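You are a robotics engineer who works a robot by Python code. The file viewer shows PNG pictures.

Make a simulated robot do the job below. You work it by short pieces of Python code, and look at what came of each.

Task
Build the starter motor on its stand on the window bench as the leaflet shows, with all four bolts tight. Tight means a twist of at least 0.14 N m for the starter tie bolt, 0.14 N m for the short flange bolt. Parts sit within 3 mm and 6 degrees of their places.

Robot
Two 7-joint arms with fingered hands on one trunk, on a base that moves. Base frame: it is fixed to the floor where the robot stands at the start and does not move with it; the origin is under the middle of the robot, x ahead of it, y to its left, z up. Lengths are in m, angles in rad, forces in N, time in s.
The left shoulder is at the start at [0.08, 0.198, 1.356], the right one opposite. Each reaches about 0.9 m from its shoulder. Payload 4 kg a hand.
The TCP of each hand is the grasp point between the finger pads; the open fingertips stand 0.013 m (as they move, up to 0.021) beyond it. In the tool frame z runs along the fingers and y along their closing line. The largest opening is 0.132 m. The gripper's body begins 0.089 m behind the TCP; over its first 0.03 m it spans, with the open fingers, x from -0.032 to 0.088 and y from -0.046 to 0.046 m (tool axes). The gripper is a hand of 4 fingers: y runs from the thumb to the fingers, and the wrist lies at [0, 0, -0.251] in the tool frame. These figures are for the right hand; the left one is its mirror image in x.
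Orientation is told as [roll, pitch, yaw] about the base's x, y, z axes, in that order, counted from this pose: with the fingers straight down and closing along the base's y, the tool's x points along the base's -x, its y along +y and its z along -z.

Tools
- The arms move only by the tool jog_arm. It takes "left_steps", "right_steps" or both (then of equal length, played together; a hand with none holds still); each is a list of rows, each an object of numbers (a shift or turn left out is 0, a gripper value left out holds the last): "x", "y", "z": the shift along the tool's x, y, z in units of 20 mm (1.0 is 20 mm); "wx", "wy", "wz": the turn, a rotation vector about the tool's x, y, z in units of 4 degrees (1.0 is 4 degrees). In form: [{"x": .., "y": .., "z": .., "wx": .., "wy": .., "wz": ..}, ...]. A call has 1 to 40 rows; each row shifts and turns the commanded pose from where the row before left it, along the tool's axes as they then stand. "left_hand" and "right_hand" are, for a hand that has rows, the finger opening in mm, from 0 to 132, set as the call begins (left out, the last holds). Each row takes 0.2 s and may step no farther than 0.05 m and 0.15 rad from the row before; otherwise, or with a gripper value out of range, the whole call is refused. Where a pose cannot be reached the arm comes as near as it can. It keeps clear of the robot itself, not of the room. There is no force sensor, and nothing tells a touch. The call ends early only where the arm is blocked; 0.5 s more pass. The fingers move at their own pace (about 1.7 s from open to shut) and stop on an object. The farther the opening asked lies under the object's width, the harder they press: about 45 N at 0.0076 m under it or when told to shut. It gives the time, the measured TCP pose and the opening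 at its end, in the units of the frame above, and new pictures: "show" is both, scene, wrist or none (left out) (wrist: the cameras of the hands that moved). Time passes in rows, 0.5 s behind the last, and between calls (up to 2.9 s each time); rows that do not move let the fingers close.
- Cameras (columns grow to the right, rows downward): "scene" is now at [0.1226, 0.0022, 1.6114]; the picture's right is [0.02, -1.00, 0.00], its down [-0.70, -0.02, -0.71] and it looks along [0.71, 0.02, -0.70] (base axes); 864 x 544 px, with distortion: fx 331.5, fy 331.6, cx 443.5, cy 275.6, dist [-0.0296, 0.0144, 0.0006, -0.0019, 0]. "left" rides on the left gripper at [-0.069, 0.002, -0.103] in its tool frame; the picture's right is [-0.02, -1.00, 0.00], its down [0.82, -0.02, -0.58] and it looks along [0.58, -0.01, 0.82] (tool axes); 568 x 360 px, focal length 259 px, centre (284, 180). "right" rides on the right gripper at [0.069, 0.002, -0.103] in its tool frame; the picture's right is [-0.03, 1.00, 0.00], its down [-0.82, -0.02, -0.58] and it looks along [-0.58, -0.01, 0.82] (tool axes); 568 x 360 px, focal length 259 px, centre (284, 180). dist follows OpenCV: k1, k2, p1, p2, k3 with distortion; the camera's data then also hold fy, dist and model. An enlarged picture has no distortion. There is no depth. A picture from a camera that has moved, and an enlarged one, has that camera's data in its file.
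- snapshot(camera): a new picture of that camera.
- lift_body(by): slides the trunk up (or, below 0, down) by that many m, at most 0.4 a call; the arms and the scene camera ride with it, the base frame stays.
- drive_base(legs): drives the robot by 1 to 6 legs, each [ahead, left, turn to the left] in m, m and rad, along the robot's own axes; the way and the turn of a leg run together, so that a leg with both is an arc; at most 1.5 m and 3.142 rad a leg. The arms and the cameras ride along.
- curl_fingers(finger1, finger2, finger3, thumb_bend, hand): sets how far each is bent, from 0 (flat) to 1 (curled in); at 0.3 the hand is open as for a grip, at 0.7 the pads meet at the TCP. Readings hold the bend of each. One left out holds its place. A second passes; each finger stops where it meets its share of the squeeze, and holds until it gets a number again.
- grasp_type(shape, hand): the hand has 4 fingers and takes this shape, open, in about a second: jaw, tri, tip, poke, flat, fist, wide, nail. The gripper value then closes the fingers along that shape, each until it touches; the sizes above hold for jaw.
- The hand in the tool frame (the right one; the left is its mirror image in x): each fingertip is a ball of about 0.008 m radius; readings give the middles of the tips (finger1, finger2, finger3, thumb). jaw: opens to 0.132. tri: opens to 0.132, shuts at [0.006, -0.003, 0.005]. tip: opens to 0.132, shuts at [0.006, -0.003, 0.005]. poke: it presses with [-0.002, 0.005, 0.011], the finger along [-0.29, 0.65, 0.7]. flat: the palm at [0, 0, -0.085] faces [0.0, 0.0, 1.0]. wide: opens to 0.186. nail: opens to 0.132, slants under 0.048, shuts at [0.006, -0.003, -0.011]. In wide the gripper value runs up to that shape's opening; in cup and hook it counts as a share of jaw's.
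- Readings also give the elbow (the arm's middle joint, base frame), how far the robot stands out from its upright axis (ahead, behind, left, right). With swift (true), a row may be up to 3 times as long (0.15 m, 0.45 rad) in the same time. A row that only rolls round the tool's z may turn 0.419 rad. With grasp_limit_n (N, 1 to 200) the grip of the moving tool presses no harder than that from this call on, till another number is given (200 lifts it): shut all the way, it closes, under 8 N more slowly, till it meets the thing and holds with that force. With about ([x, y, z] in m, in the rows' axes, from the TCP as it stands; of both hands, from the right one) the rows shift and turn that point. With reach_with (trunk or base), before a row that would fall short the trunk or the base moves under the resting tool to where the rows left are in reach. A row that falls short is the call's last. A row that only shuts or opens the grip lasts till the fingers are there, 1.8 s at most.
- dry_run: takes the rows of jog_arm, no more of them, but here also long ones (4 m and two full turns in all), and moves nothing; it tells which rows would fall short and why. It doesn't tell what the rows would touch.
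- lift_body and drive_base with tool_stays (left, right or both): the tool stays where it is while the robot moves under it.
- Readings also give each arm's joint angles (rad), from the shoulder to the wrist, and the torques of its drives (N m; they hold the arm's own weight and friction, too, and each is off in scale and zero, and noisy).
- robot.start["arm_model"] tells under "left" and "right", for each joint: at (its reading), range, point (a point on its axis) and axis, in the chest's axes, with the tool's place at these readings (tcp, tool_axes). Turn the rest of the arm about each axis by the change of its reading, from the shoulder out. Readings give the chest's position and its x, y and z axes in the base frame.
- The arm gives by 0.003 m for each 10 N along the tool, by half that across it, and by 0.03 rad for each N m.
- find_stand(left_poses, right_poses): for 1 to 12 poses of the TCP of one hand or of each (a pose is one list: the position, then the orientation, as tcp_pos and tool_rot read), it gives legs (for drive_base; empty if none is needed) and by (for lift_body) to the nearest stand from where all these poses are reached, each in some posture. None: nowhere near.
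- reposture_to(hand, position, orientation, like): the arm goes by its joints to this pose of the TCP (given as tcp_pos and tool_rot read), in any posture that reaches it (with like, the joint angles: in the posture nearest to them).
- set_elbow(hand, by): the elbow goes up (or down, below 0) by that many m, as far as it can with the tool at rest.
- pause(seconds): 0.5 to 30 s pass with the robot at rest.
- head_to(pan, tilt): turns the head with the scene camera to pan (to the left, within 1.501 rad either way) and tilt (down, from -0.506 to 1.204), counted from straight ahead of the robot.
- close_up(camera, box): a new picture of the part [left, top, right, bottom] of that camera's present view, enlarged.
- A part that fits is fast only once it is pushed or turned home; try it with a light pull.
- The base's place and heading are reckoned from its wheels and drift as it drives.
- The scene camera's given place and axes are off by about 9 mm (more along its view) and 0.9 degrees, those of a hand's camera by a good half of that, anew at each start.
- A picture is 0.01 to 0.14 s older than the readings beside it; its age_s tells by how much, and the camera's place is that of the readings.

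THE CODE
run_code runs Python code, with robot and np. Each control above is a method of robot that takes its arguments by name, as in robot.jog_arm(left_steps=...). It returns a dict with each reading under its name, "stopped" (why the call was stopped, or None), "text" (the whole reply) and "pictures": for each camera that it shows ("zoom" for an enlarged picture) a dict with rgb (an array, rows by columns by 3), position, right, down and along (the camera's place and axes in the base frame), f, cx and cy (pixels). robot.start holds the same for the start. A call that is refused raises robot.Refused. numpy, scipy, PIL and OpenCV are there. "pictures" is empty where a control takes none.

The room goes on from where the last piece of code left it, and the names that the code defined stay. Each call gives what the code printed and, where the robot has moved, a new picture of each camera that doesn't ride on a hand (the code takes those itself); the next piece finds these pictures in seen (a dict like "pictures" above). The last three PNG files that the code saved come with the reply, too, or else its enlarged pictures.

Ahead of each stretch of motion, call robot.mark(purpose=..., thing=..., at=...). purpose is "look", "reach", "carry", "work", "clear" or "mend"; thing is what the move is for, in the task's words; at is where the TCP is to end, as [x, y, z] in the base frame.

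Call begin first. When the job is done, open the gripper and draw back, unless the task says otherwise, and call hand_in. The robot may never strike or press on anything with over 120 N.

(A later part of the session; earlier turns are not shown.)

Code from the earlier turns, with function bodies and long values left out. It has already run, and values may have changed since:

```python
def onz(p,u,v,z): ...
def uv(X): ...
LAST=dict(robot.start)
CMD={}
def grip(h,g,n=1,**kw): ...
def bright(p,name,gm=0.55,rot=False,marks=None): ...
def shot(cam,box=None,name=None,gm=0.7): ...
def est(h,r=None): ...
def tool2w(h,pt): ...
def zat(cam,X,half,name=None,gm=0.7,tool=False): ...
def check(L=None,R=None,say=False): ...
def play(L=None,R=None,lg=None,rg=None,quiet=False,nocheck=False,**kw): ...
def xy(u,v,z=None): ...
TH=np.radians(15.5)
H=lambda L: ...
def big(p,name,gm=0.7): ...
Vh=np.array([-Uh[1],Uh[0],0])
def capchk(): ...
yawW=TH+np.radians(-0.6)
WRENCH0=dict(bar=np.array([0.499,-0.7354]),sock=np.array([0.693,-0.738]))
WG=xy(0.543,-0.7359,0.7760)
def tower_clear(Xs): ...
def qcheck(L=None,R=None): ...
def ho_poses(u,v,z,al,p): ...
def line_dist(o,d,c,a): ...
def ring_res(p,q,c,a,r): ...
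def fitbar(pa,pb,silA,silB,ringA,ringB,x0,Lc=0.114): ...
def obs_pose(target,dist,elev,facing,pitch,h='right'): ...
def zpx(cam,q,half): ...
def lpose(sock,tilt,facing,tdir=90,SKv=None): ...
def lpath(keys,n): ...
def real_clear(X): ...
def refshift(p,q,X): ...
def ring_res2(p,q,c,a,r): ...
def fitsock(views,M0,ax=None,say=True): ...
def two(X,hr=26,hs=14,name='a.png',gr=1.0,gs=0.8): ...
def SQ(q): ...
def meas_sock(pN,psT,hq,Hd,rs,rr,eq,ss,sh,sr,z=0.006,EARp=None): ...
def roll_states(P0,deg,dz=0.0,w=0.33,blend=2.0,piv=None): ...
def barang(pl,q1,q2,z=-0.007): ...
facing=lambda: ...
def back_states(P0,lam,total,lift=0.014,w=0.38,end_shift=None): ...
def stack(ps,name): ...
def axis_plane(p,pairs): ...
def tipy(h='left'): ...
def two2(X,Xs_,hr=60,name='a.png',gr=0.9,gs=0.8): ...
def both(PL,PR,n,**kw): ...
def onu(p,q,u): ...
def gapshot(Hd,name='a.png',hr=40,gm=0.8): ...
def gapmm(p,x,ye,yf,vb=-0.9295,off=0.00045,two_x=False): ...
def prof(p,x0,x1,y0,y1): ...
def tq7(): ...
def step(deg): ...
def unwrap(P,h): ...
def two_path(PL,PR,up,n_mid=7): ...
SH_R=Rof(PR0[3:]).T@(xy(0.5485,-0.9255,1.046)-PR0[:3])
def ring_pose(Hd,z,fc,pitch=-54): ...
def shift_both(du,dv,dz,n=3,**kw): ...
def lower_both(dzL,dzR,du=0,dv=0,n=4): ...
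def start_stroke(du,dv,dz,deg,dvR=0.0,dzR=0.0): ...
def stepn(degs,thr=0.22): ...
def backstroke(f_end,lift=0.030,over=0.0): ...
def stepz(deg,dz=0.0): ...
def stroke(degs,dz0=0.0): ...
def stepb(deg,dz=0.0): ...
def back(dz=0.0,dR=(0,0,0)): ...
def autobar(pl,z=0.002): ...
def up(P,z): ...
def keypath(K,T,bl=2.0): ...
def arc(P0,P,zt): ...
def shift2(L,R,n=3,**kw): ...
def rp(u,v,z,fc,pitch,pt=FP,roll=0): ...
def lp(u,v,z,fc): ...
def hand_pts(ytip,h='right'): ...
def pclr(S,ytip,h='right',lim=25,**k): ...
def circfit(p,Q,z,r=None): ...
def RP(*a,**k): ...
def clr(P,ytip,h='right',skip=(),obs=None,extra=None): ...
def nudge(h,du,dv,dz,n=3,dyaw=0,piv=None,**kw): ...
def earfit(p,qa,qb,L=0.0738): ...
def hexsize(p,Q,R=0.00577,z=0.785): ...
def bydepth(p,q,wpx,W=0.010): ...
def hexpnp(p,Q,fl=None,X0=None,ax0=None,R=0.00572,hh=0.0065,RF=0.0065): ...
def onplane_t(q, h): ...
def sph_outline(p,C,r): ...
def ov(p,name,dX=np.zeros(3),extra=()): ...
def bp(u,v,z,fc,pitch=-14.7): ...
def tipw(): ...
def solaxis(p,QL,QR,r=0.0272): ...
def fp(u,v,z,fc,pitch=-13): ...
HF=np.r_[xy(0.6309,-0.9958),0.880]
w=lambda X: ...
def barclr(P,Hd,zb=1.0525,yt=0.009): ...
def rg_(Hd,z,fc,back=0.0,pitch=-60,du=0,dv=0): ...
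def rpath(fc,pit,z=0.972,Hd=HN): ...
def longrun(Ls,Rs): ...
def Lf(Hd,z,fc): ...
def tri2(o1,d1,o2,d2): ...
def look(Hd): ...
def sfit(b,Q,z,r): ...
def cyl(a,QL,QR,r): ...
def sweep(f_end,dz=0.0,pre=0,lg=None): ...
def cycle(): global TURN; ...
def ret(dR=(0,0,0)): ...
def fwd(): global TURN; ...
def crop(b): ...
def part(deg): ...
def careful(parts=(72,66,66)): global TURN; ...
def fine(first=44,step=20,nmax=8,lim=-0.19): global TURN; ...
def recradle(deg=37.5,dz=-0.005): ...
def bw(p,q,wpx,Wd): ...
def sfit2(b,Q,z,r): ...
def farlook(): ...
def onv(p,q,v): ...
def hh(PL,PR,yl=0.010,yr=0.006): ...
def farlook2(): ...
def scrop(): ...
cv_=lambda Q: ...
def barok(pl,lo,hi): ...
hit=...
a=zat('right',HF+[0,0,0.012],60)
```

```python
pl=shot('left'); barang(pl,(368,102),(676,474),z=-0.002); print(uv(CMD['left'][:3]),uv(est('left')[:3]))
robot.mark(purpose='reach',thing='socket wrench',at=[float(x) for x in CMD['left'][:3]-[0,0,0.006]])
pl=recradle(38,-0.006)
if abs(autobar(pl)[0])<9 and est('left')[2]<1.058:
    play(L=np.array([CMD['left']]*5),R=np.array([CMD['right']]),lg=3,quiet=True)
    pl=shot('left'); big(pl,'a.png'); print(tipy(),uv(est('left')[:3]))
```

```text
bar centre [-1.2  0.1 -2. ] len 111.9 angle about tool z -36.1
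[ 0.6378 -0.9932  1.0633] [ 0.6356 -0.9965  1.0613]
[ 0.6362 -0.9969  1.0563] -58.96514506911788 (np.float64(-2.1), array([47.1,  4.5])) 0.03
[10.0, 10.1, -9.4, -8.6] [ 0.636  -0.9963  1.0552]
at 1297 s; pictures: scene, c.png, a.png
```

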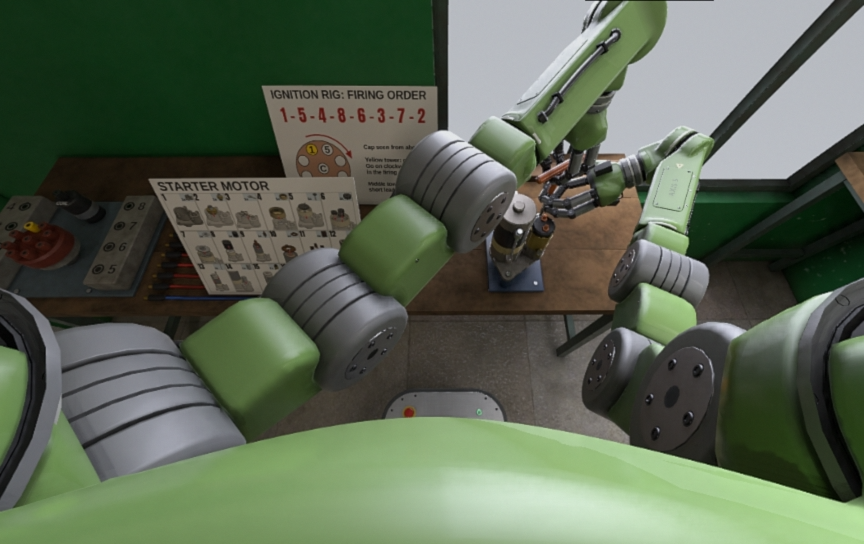

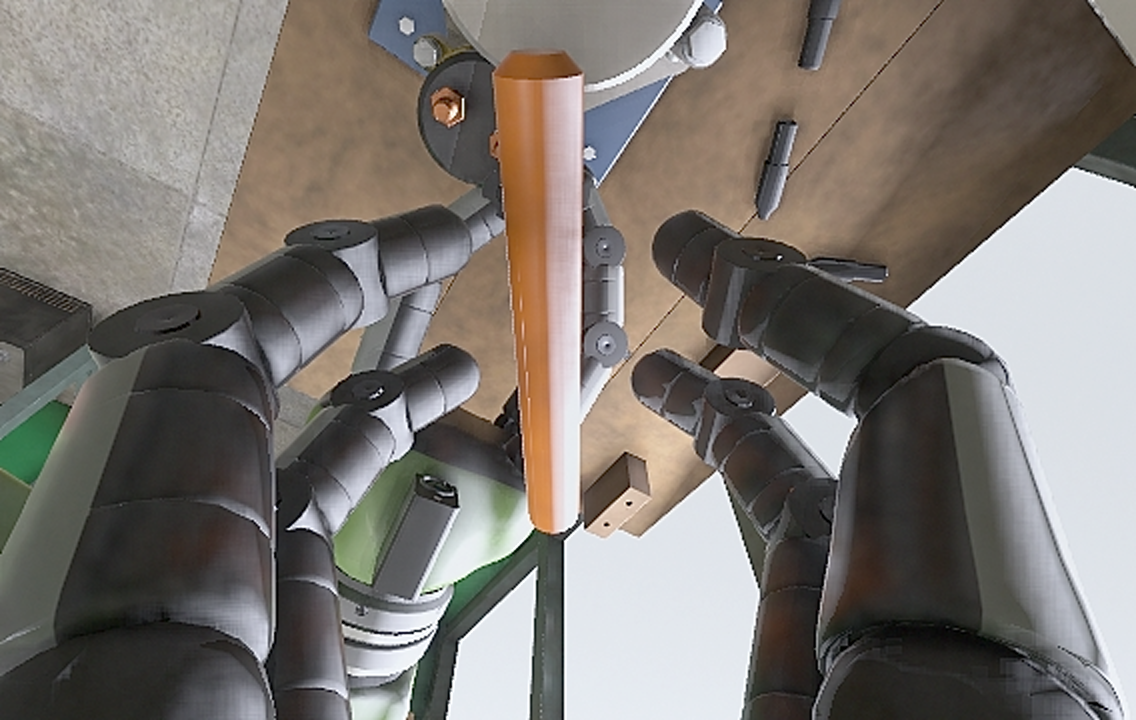

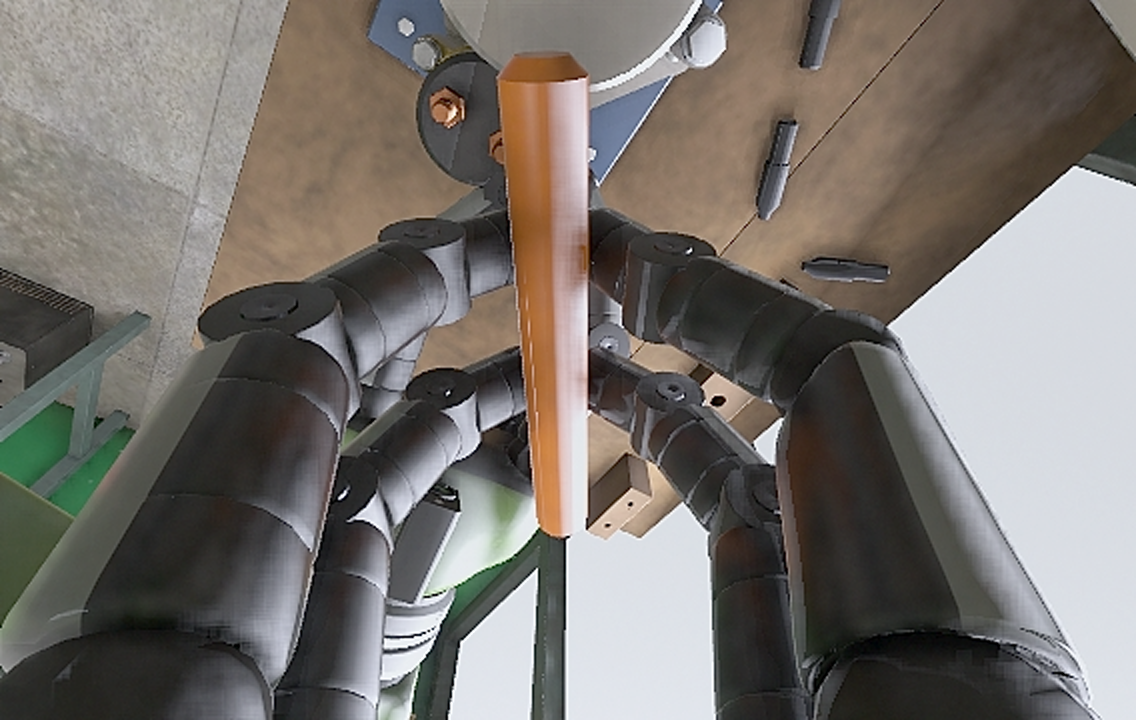

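```python
print(uv(WRENCH0) if np.ndim(WRENCH0)==1 and len(WRENCH0)==3 else WRENCH0, uv(WG), np.degrees(yawW-TH))
robot.mark(purpose='carry',thing='socket wrench back to its place',at=[float(x) for x in np.r_[xy(0.501,-0.7354),0.775]])
shift2((1,0,19),(1,0,16),n=5)
print(uv(est('left')[:3]),uv(tool2w('right',SH_R)))
big(shot('right'),'a.png'); pl=shot('left'); big(pl,'c.png')
```

```text
{'bar': array([ 0.499 , -0.7354]), 'sock': array([ 0.693, -0.738])} [ 0.543  -0.7359  0.776 ] -0.6000000000000009
moved L [ 1.4 -0.  18.3] R [ 0.7  0.9 16.9] [10.2, 10.8, -9.4, -9.7] [5.0, 0.3, -2.3, -3.9]
[ 0.6374 -0.9964  1.0735] [ 0.6349 -0.9937  0.9787]
at 1299 s; pictures: scene, a.png, c.png
```

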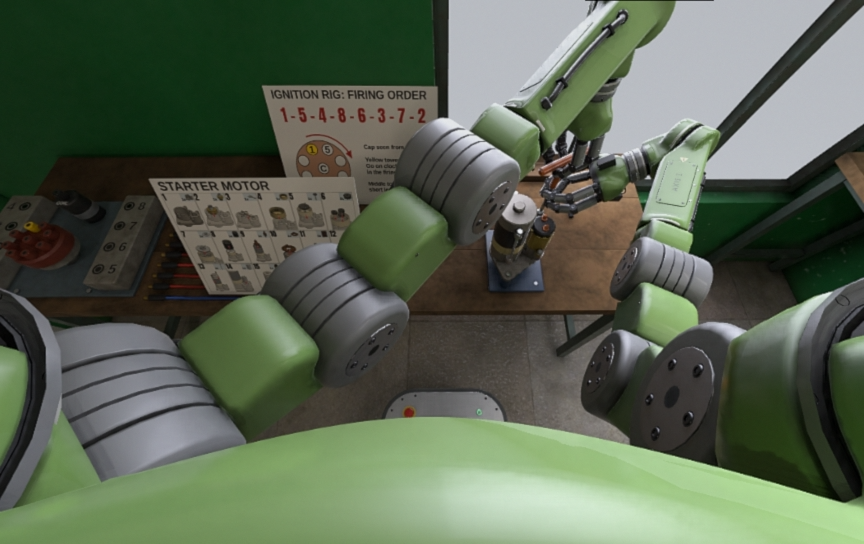

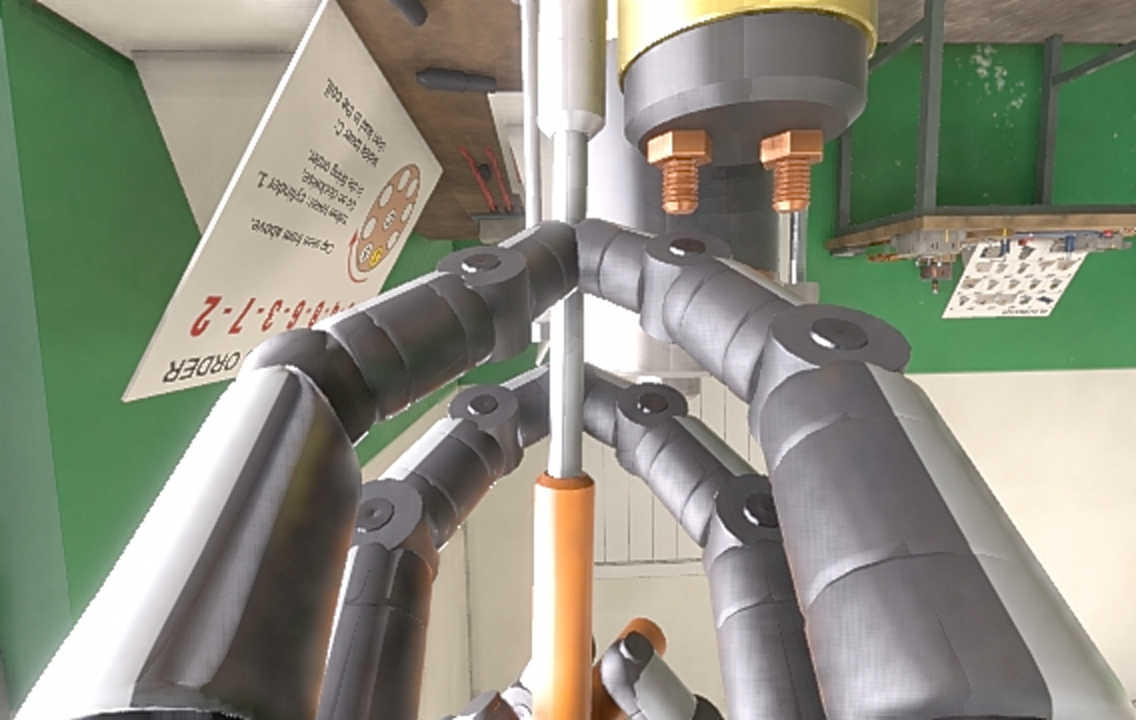

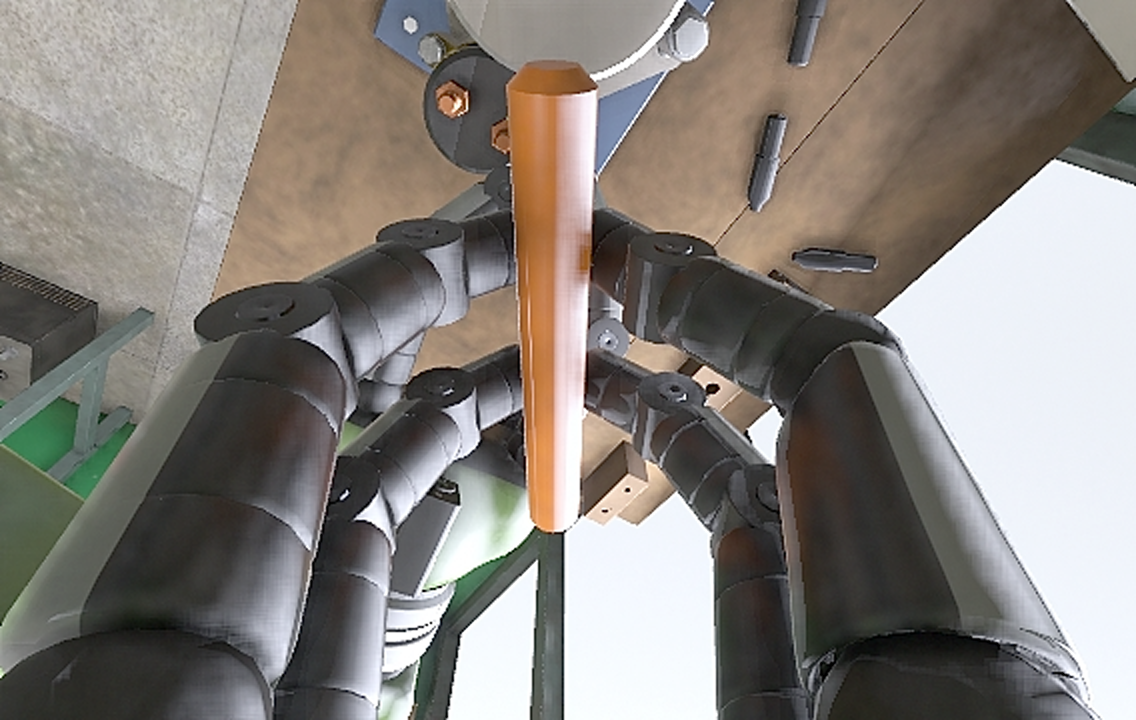

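```python
for q in ((799,66),(815,0),(777,115),(756,211),(793,257),(878,264)): print(np.round(uv(onz(pl,*H([q])[0],0.766)),3))
s0=dict(shot('scene')); s0['position']=np.array(s0['position'])+[0,0,1.3625-LAST['chest position'][2]]
for q in ((462,225),(483,215),(431,226),(455,220),(392,238),(402,218),(388,302),(393,276),(490,212),(507,204)): print(q,np.round(uv(onz(s0,*q,0.766)),3))
print(LAST['chest position'])
```

```text
[ 0.762 -0.889  0.766]
[ 0.742 -0.857  0.766]
[ 0.771 -0.92   0.766]
[ 0.809 -0.979  0.766]
[ 0.863 -0.991  0.766]
[ 0.929 -0.957  0.766]
(462, 225) [ 0.728 -0.826  0.766]
(483, 215) [ 0.762 -0.889  0.766]
(431, 226) [ 0.725 -0.735  0.766]
(455, 220) [ 0.745 -0.805  0.766]
(392, 238) [ 0.685 -0.624  0.766]
(402, 218) [ 0.753 -0.649  0.766]
(388, 302) [ 0.491 -0.625  0.766]
(393, 276) [ 0.566 -0.634  0.766]
(490, 212) [ 0.773 -0.91   0.766]
(507, 204) [ 0.802 -0.963  0.766]
[0.3061, -0.715, 1.3249]
at 1299 s; pictures: none, as the robot has not moved
```

```python
R0_=CMD['right'].copy()
Rend=rg_(np.r_[xy(0.615,-1.11),0],0.99,90,pitch=-56); 
SR=keypath([R0_,R0_,R0_+np.r_[-0.03*Vh+[0,0,0.002],0,0,0],Rend,Rend],[0,1.8,4.5,10,21],2.0)
L0_=CMD['left'].copy()
SL=keypath([L0_,L0_,lp(0.680,-0.962,1.080,-66),lp(0.686,-0.89,1.072,-75),lp(0.688,-0.80,1.02,-86),lp(0.690,-0.735,0.972,-90),lp(0.690,-0.7295,0.960,-90)],[0,5,8.5,11.5,15.5,19,21],2.0)
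exL=(np.array([[0.006,0,z] for z in np.linspace(0.02,0.18,9)]+[[x,0,-0.004] for x in (-0.055,0.066)]),np.full(11,0.008))
print(len(SL),len(SR),pclr(SR,0.023),pclr(SL,0.010,h='left',extra=exL))
print(np.round(np.linalg.norm(np.diff(SL[:,:3],axis=0),axis=1)*1000))
th=np.radians(np.linspace(5,90,12)); ARC=np.array([lp(0.690-0.193*np.sin(t),-0.7295,0.7565+0.19*np.cos(t)+0.018*np.sin(t),-90) for t in th])
ok=check(L=np.vstack([SL,ARC]),R=np.vstack([SR]+[SR[-1:]]*12),say=True)
if ok:
    play(L=SL,R=SR,rg=30)
    print(uv(est('left')[:3]),facing(),tipy())
    p2=zat('scene',np.r_[xy(0.62,-0.735),0.82],70); bright(p2,'b.png',0.7); pl=shot('left'); big(pl,'c.png')
    a=zat('right',np.r_[xy(0.597,-0.9957),0.885],70); big(a,'a.png')
```

```text
23 23 {'tower': (15.1, 0), 'solcap': (18.3, 0), 't1': (18.3, 0), 't2': (4.4, 0), 'n1': (23.3, 0), 'n2': (13.7, 0)} {'sol': (11.4, 0), 'solcap': (13.6, 0), 't2': (22.1, 0), 'n2': (19.1, 0), 'eF': (19.4, 0), 'earF': (23.8, 10), 'bench': (12.0, 22)}
[ 0.  0.  0.  0.  4. 11. 15. 15. 18. 23. 24. 25. 26. 26. 26. 25. 23. 23. 19. 11.  5.  2.]
every row is in reach
left fingertips at the last pose, as now bent (base frame): [[0.662, -0.556, 0.768], [0.67, -0.591, 0.767], [0.69, -0.586, 0.768], [0.681, -0.55, 0.768]]
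right fingertips at the last pose, as now bent (base frame): [[0.887, -0.918, 0.97], [0.886, -0.899, 1.001], [0.89, -0.897, 1.001], [0.896, -0.918, 0.97]]
left t 1304.7 pos [ 0.8612 -0.5211  0.9594] rot [-0.0029 -0.0001  1.8351] err mm [ 1.4 -2.5 -0.6] mrad [-3. -0. -9.] grip 0.0033
   q [-0.304, 0.386, 0.806, 0.731, 0.965, -2.475, -1.876] tq [-0.05, 16.4, 14.84, 6.7, 0.06, 0.04, 0.02] elbow [0.5564, -0.5098, 1.1396] chest z 1.3246
right t 1304.7 pos [ 0.8895 -0.9122  0.9891] rot [-0.0075 -0.9785  1.8474] err mm [-1.1 -0.8 -0.7] mrad [-7. -1.  6.] grip 0.0305
   q [0.691, 0.555, 0.88, 0.045, 2.642, 2.88, -1.831] tq [-1.3, 16.23, 12.54, 4.54, 0.69, 0.78, -0.04] elbow [0.6663, -0.9902, 1.1941] chest z 1.3246
[ 0.6906 -0.7323  0.9594] -90.51162931276008 [8.9, 8.7, -10.1, -9.1]
at 1305 s; pictures: scene, b.png, c.png, a.png
```

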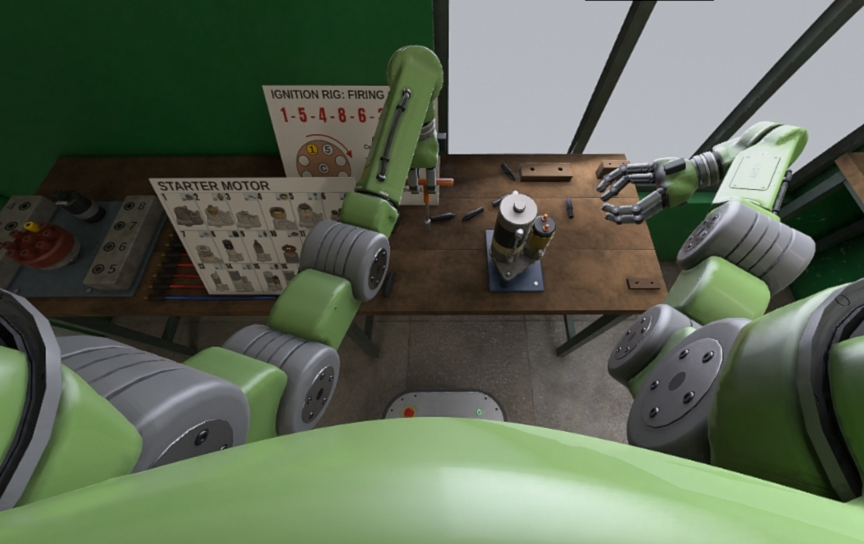

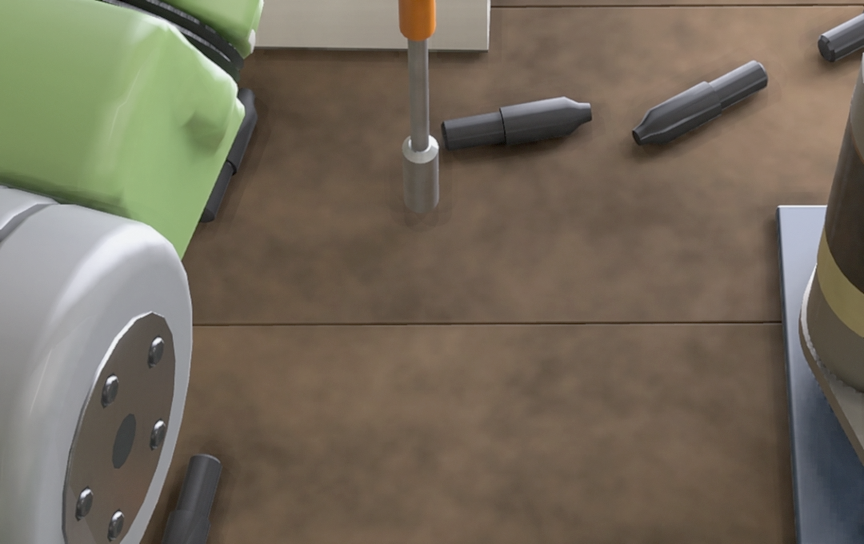

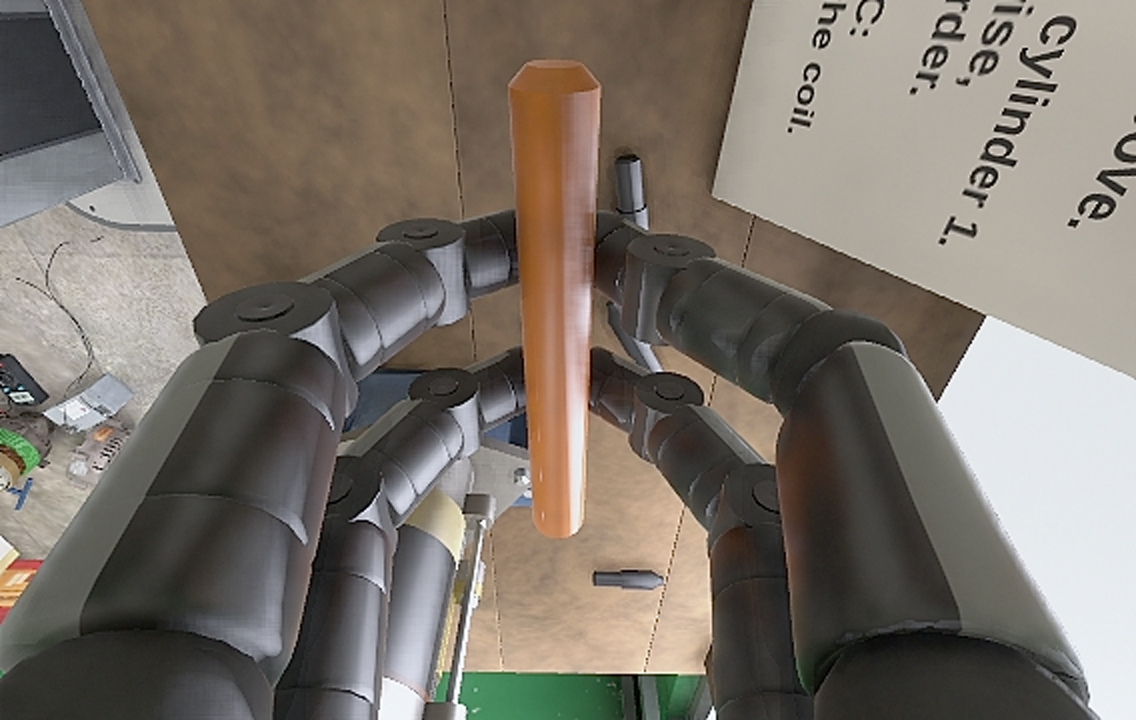

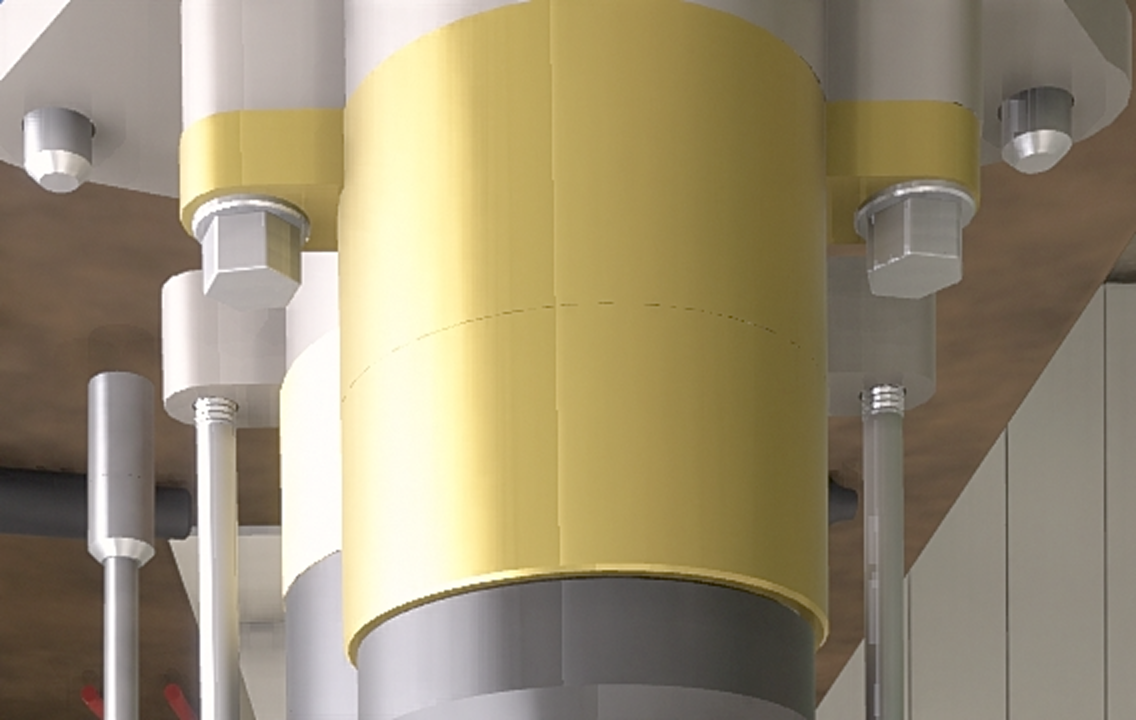

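```python
th=np.radians([4,9,16,24,33,42,51,59,66,72,77,81,83.5,84.4])
pts_=[(0.6895,0.9555),(0.686,0.9495),(0.681,0.9462)]+[(0.684-0.196*np.sin(t)+0.010*(t/(np.pi/2))**4,0.7558+0.19*np.cos(t)+0.0078*np.sin(t)) for t in th]
S=np.array([lp(u_,-0.7285,z_,-90) for u_,z_ in pts_]); print(np.round(np.array(pts_),4).tolist())
robot.mark(purpose='carry',thing='socket wrench back to its place',at=[float(x) for x in S[-1][:3]-[0,0,0.006]])
play(L=S,R=np.array([CMD['right']]))
print(uv(est('left')[:3]),facing(),tipy())
p2=zat('scene',np.r_[xy(0.58,-0.735),0.77],80); bright(p2,'b.png',0.7); pl=shot('left'); big(pl,'c.png')
```

```text
[[0.6895, 0.9555], [0.686, 0.9495], [0.681, 0.9462], [0.6703, 0.9459], [0.6533, 0.9447], [0.63, 0.9406], [0.6043, 0.9325], [0.5774, 0.9194], [0.5533, 0.9022], [0.5327, 0.8814], [0.5178, 0.8603], [0.5078, 0.8402], [0.5017, 0.8219], [0.4984, 0.8061], [0.497, 0.7932], [0.4967, 0.7851], [0.4967, 0.7821]]
left t 1309.3 pos [ 0.6751 -0.5704  0.7804] rot [-0.002  -0.0022  1.8348] err mm [ 1.8 -1.1 -1.7] mrad [-2. -2. -9.] grip 0.0036
   q [-0.463, -0.356, 0.799, 1.25, 0.707, -2.086, -1.974] tq [0.82, 6.81, 12.15, 6.92, 0.11, -0.02, -0.03] elbow [0.3678, -0.5089, 1.0302] chest z 1.3246
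right t 1309.3 pos [ 0.8893 -0.9127  0.9887] rot [-0.0056 -0.979   1.8451] err mm [-1.4 -1.3 -1.1] mrad [-6. -2.  4.] grip 0.0305
   q [0.691, 0.56, 0.869, 0.049, 2.644, 2.878, -1.827] tq [-0.95, 16.28, 11.97, 4.51, 0.75, 0.72, 0.01] elbow [0.6663, -0.9902, 1.1941] chest z 1.3246
[ 0.4981 -0.73    0.7804] -90.52980344372105 [8.9, 10.4, -9.8, -9.1]
at 1309 s; pictures: scene, b.png, c.png
```

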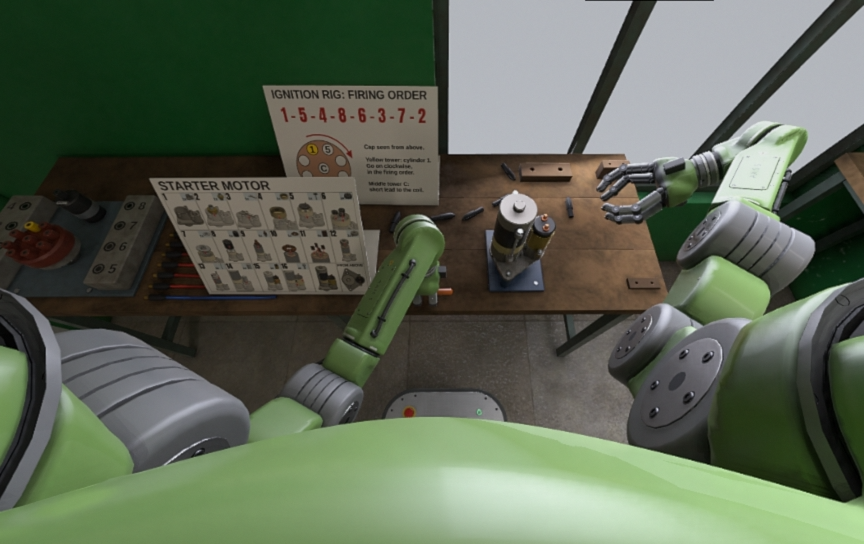

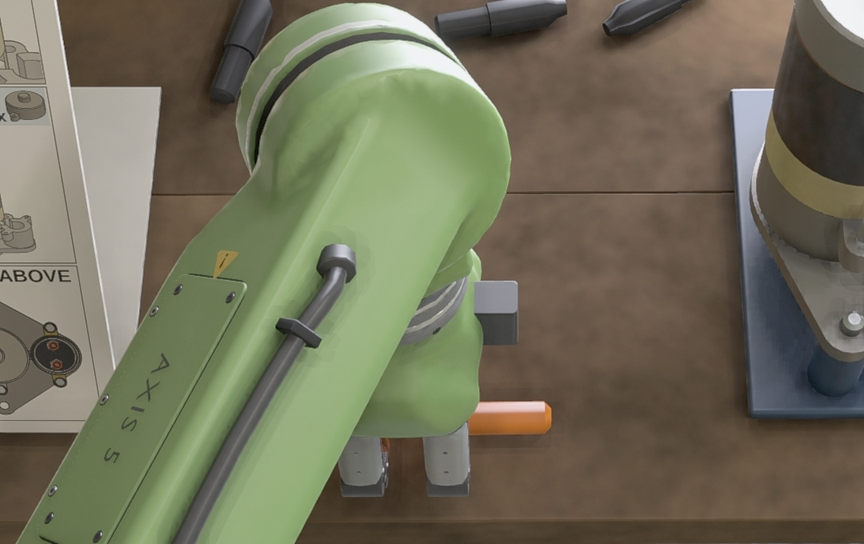

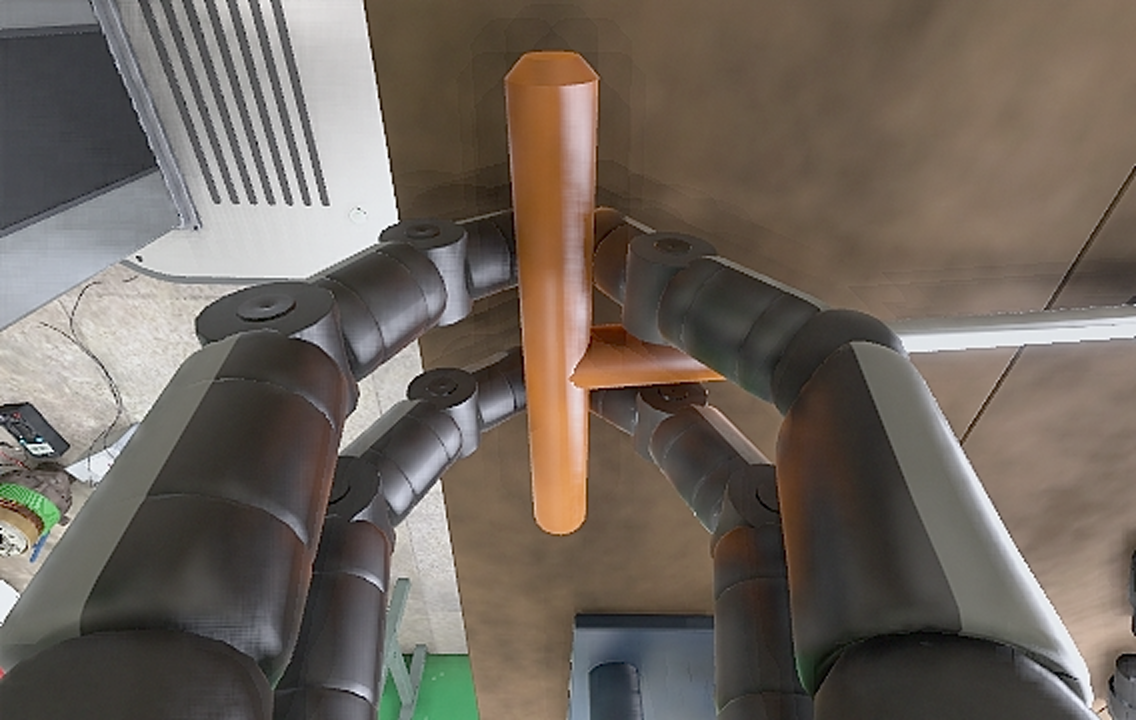

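```python
nudge('left',0.5,0,-4.0,n=2)
robot.mark(purpose='clear',thing='socket wrench',at=[float(x) for x in CMD['left'][:3]+[0,0,0.12]])
grip('left',28,n=3,quiet=True); print(tipy(),uv(est('left')[:3]))
pl=shot('left'); big(pl,'c.png')
```

```text
moved [ 0.1 -0.2 -4. ] off [ 1.5 -1.4 -1.7 -2.3 -1.2 -8.7] [10.3, 10.4, -9.8, -9.1]
[21.9, 21.6, -22.4, -22.0] [ 0.4988 -0.7307  0.7776]
at 1311 s; pictures: scene, c.png
```

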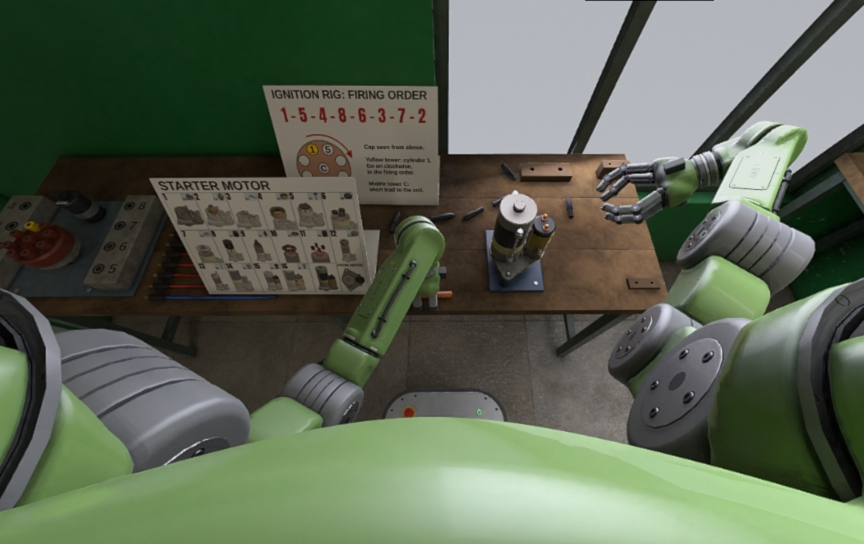

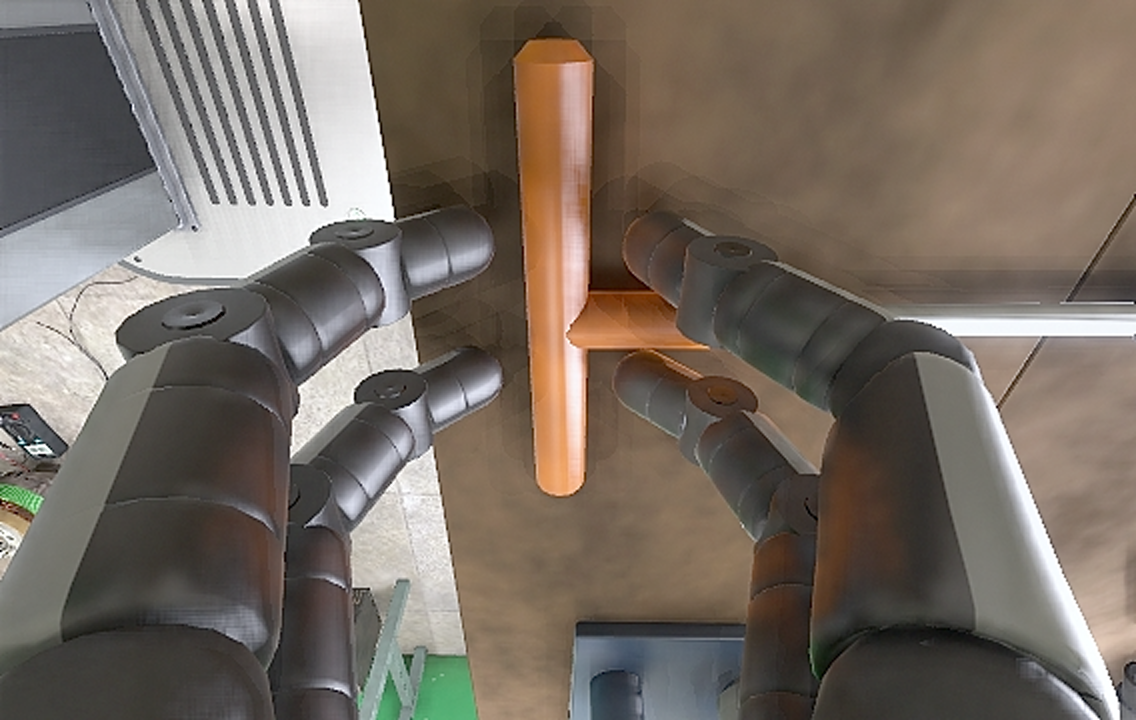

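```python
S=up(CMD['left'],[0.003,0.012,0.03,0.058,0.09,0.118,0.136,0.142])
play(L=S,R=np.array([CMD['right']]),quiet=True)
pl=shot('left'); big(pl,'c.png')
p2=zat('scene',np.r_[xy(0.60,-0.95),0.88],60); bright(p2,'b.png',0.7)
a=shot('right'); big(a,'a.png')
```

```text
at 1313 s; pictures: scene, c.png, b.png, a.png
```

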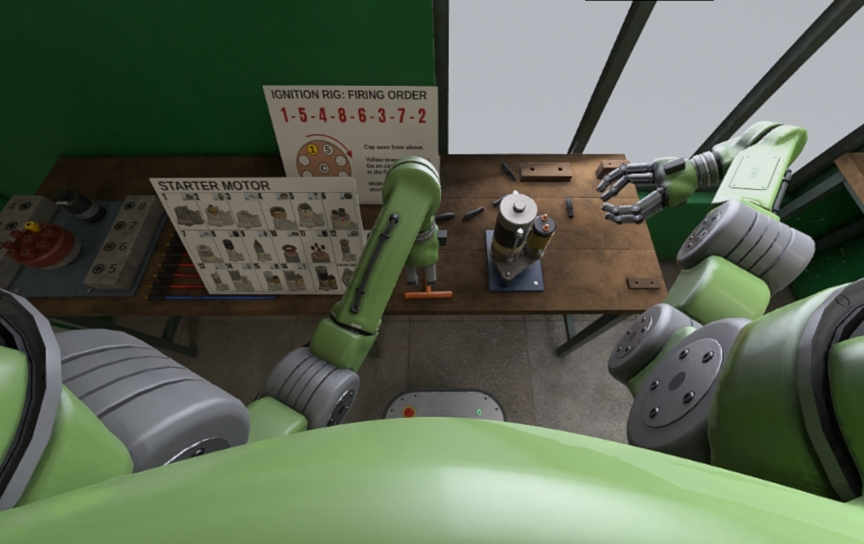

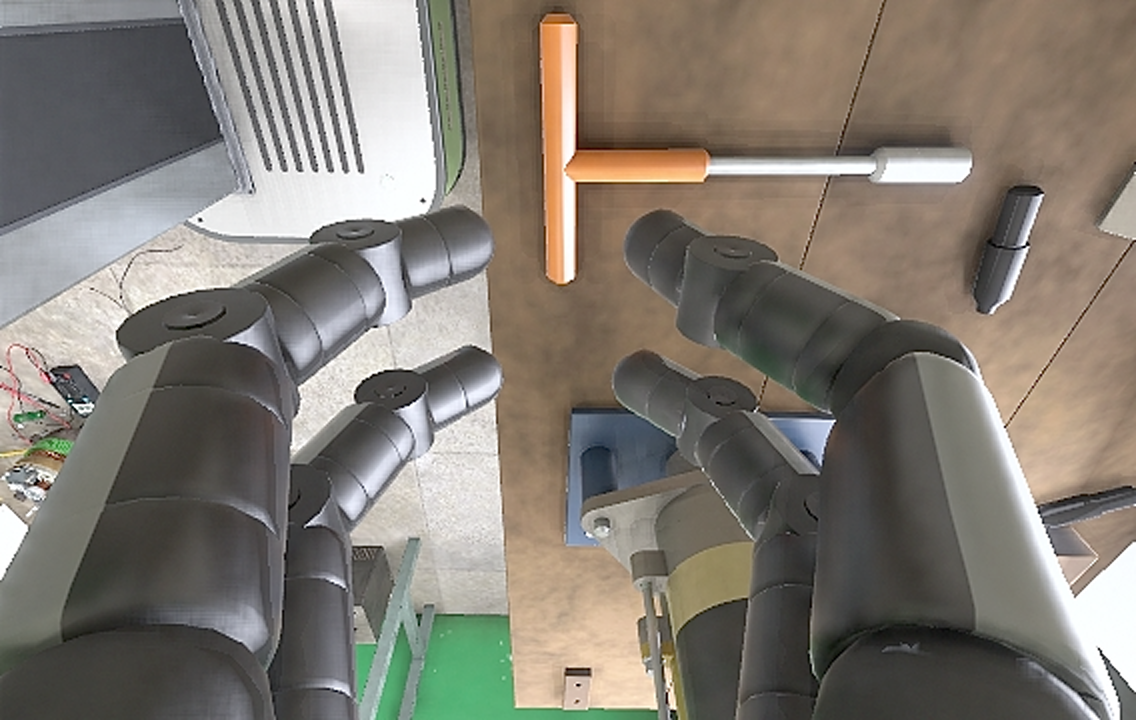

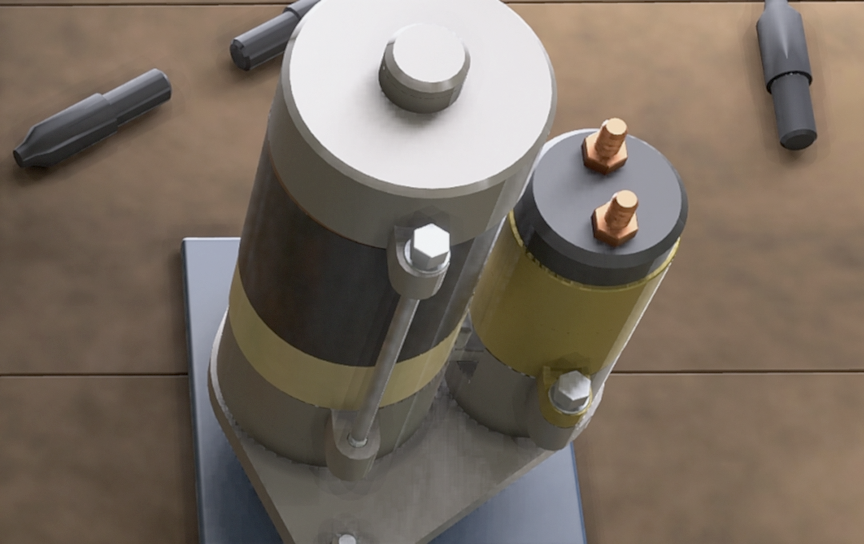

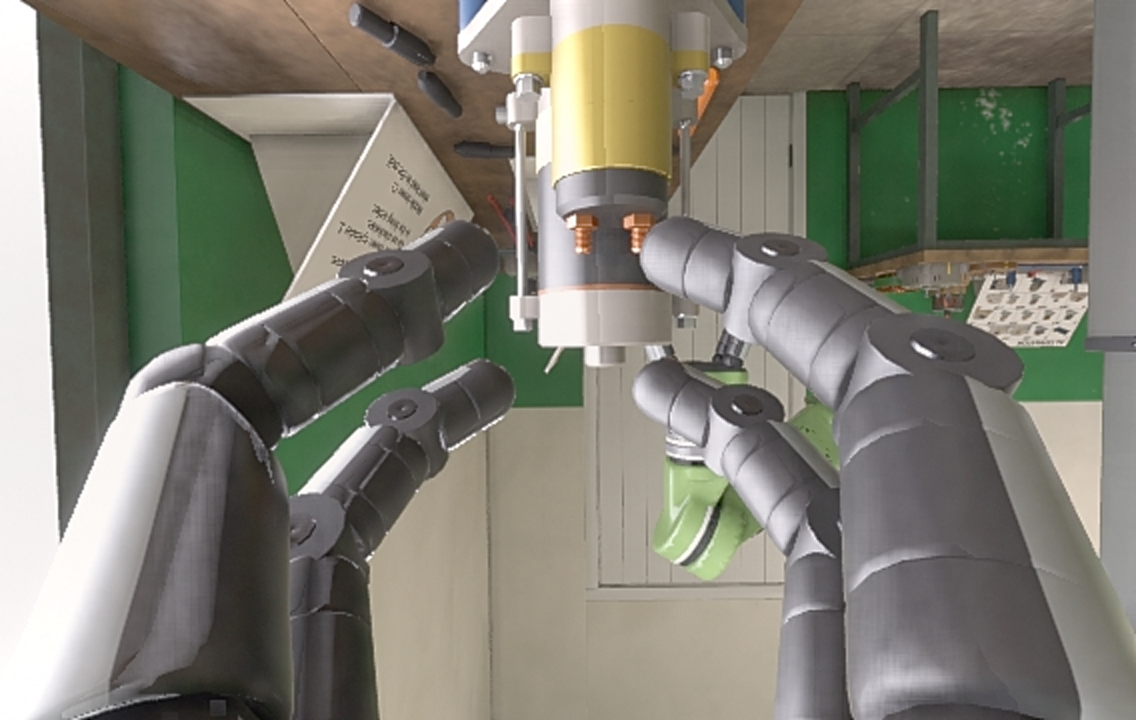

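```python
from PIL import Image
r=robot.snapshot(camera="scene")
p=r["pictures"]["scene"]
Image.fromarray(p["rgb"]).resize((1728,1088)).save("final_scene.png")
print(r["text"][:1500])
```

```text
taken
at 1313 s; pictures: final_scene.png
```

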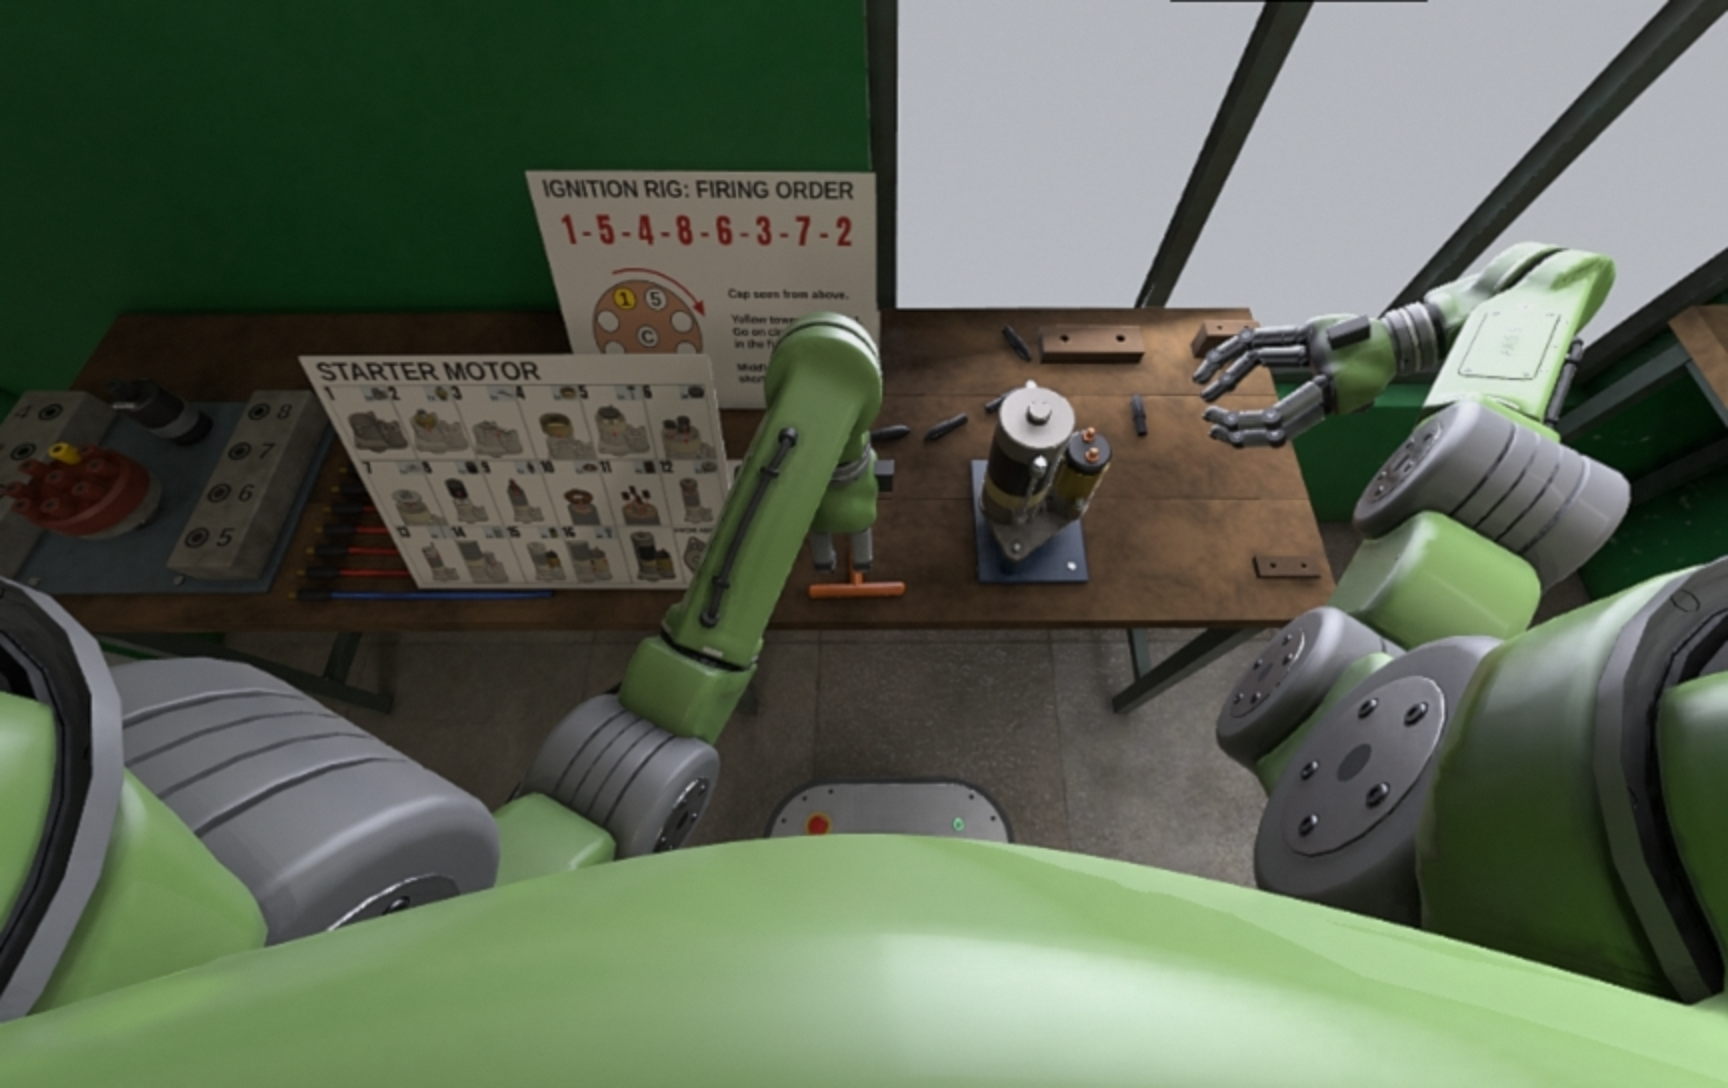

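Request:
hand_in()

```text
Handed in.
```

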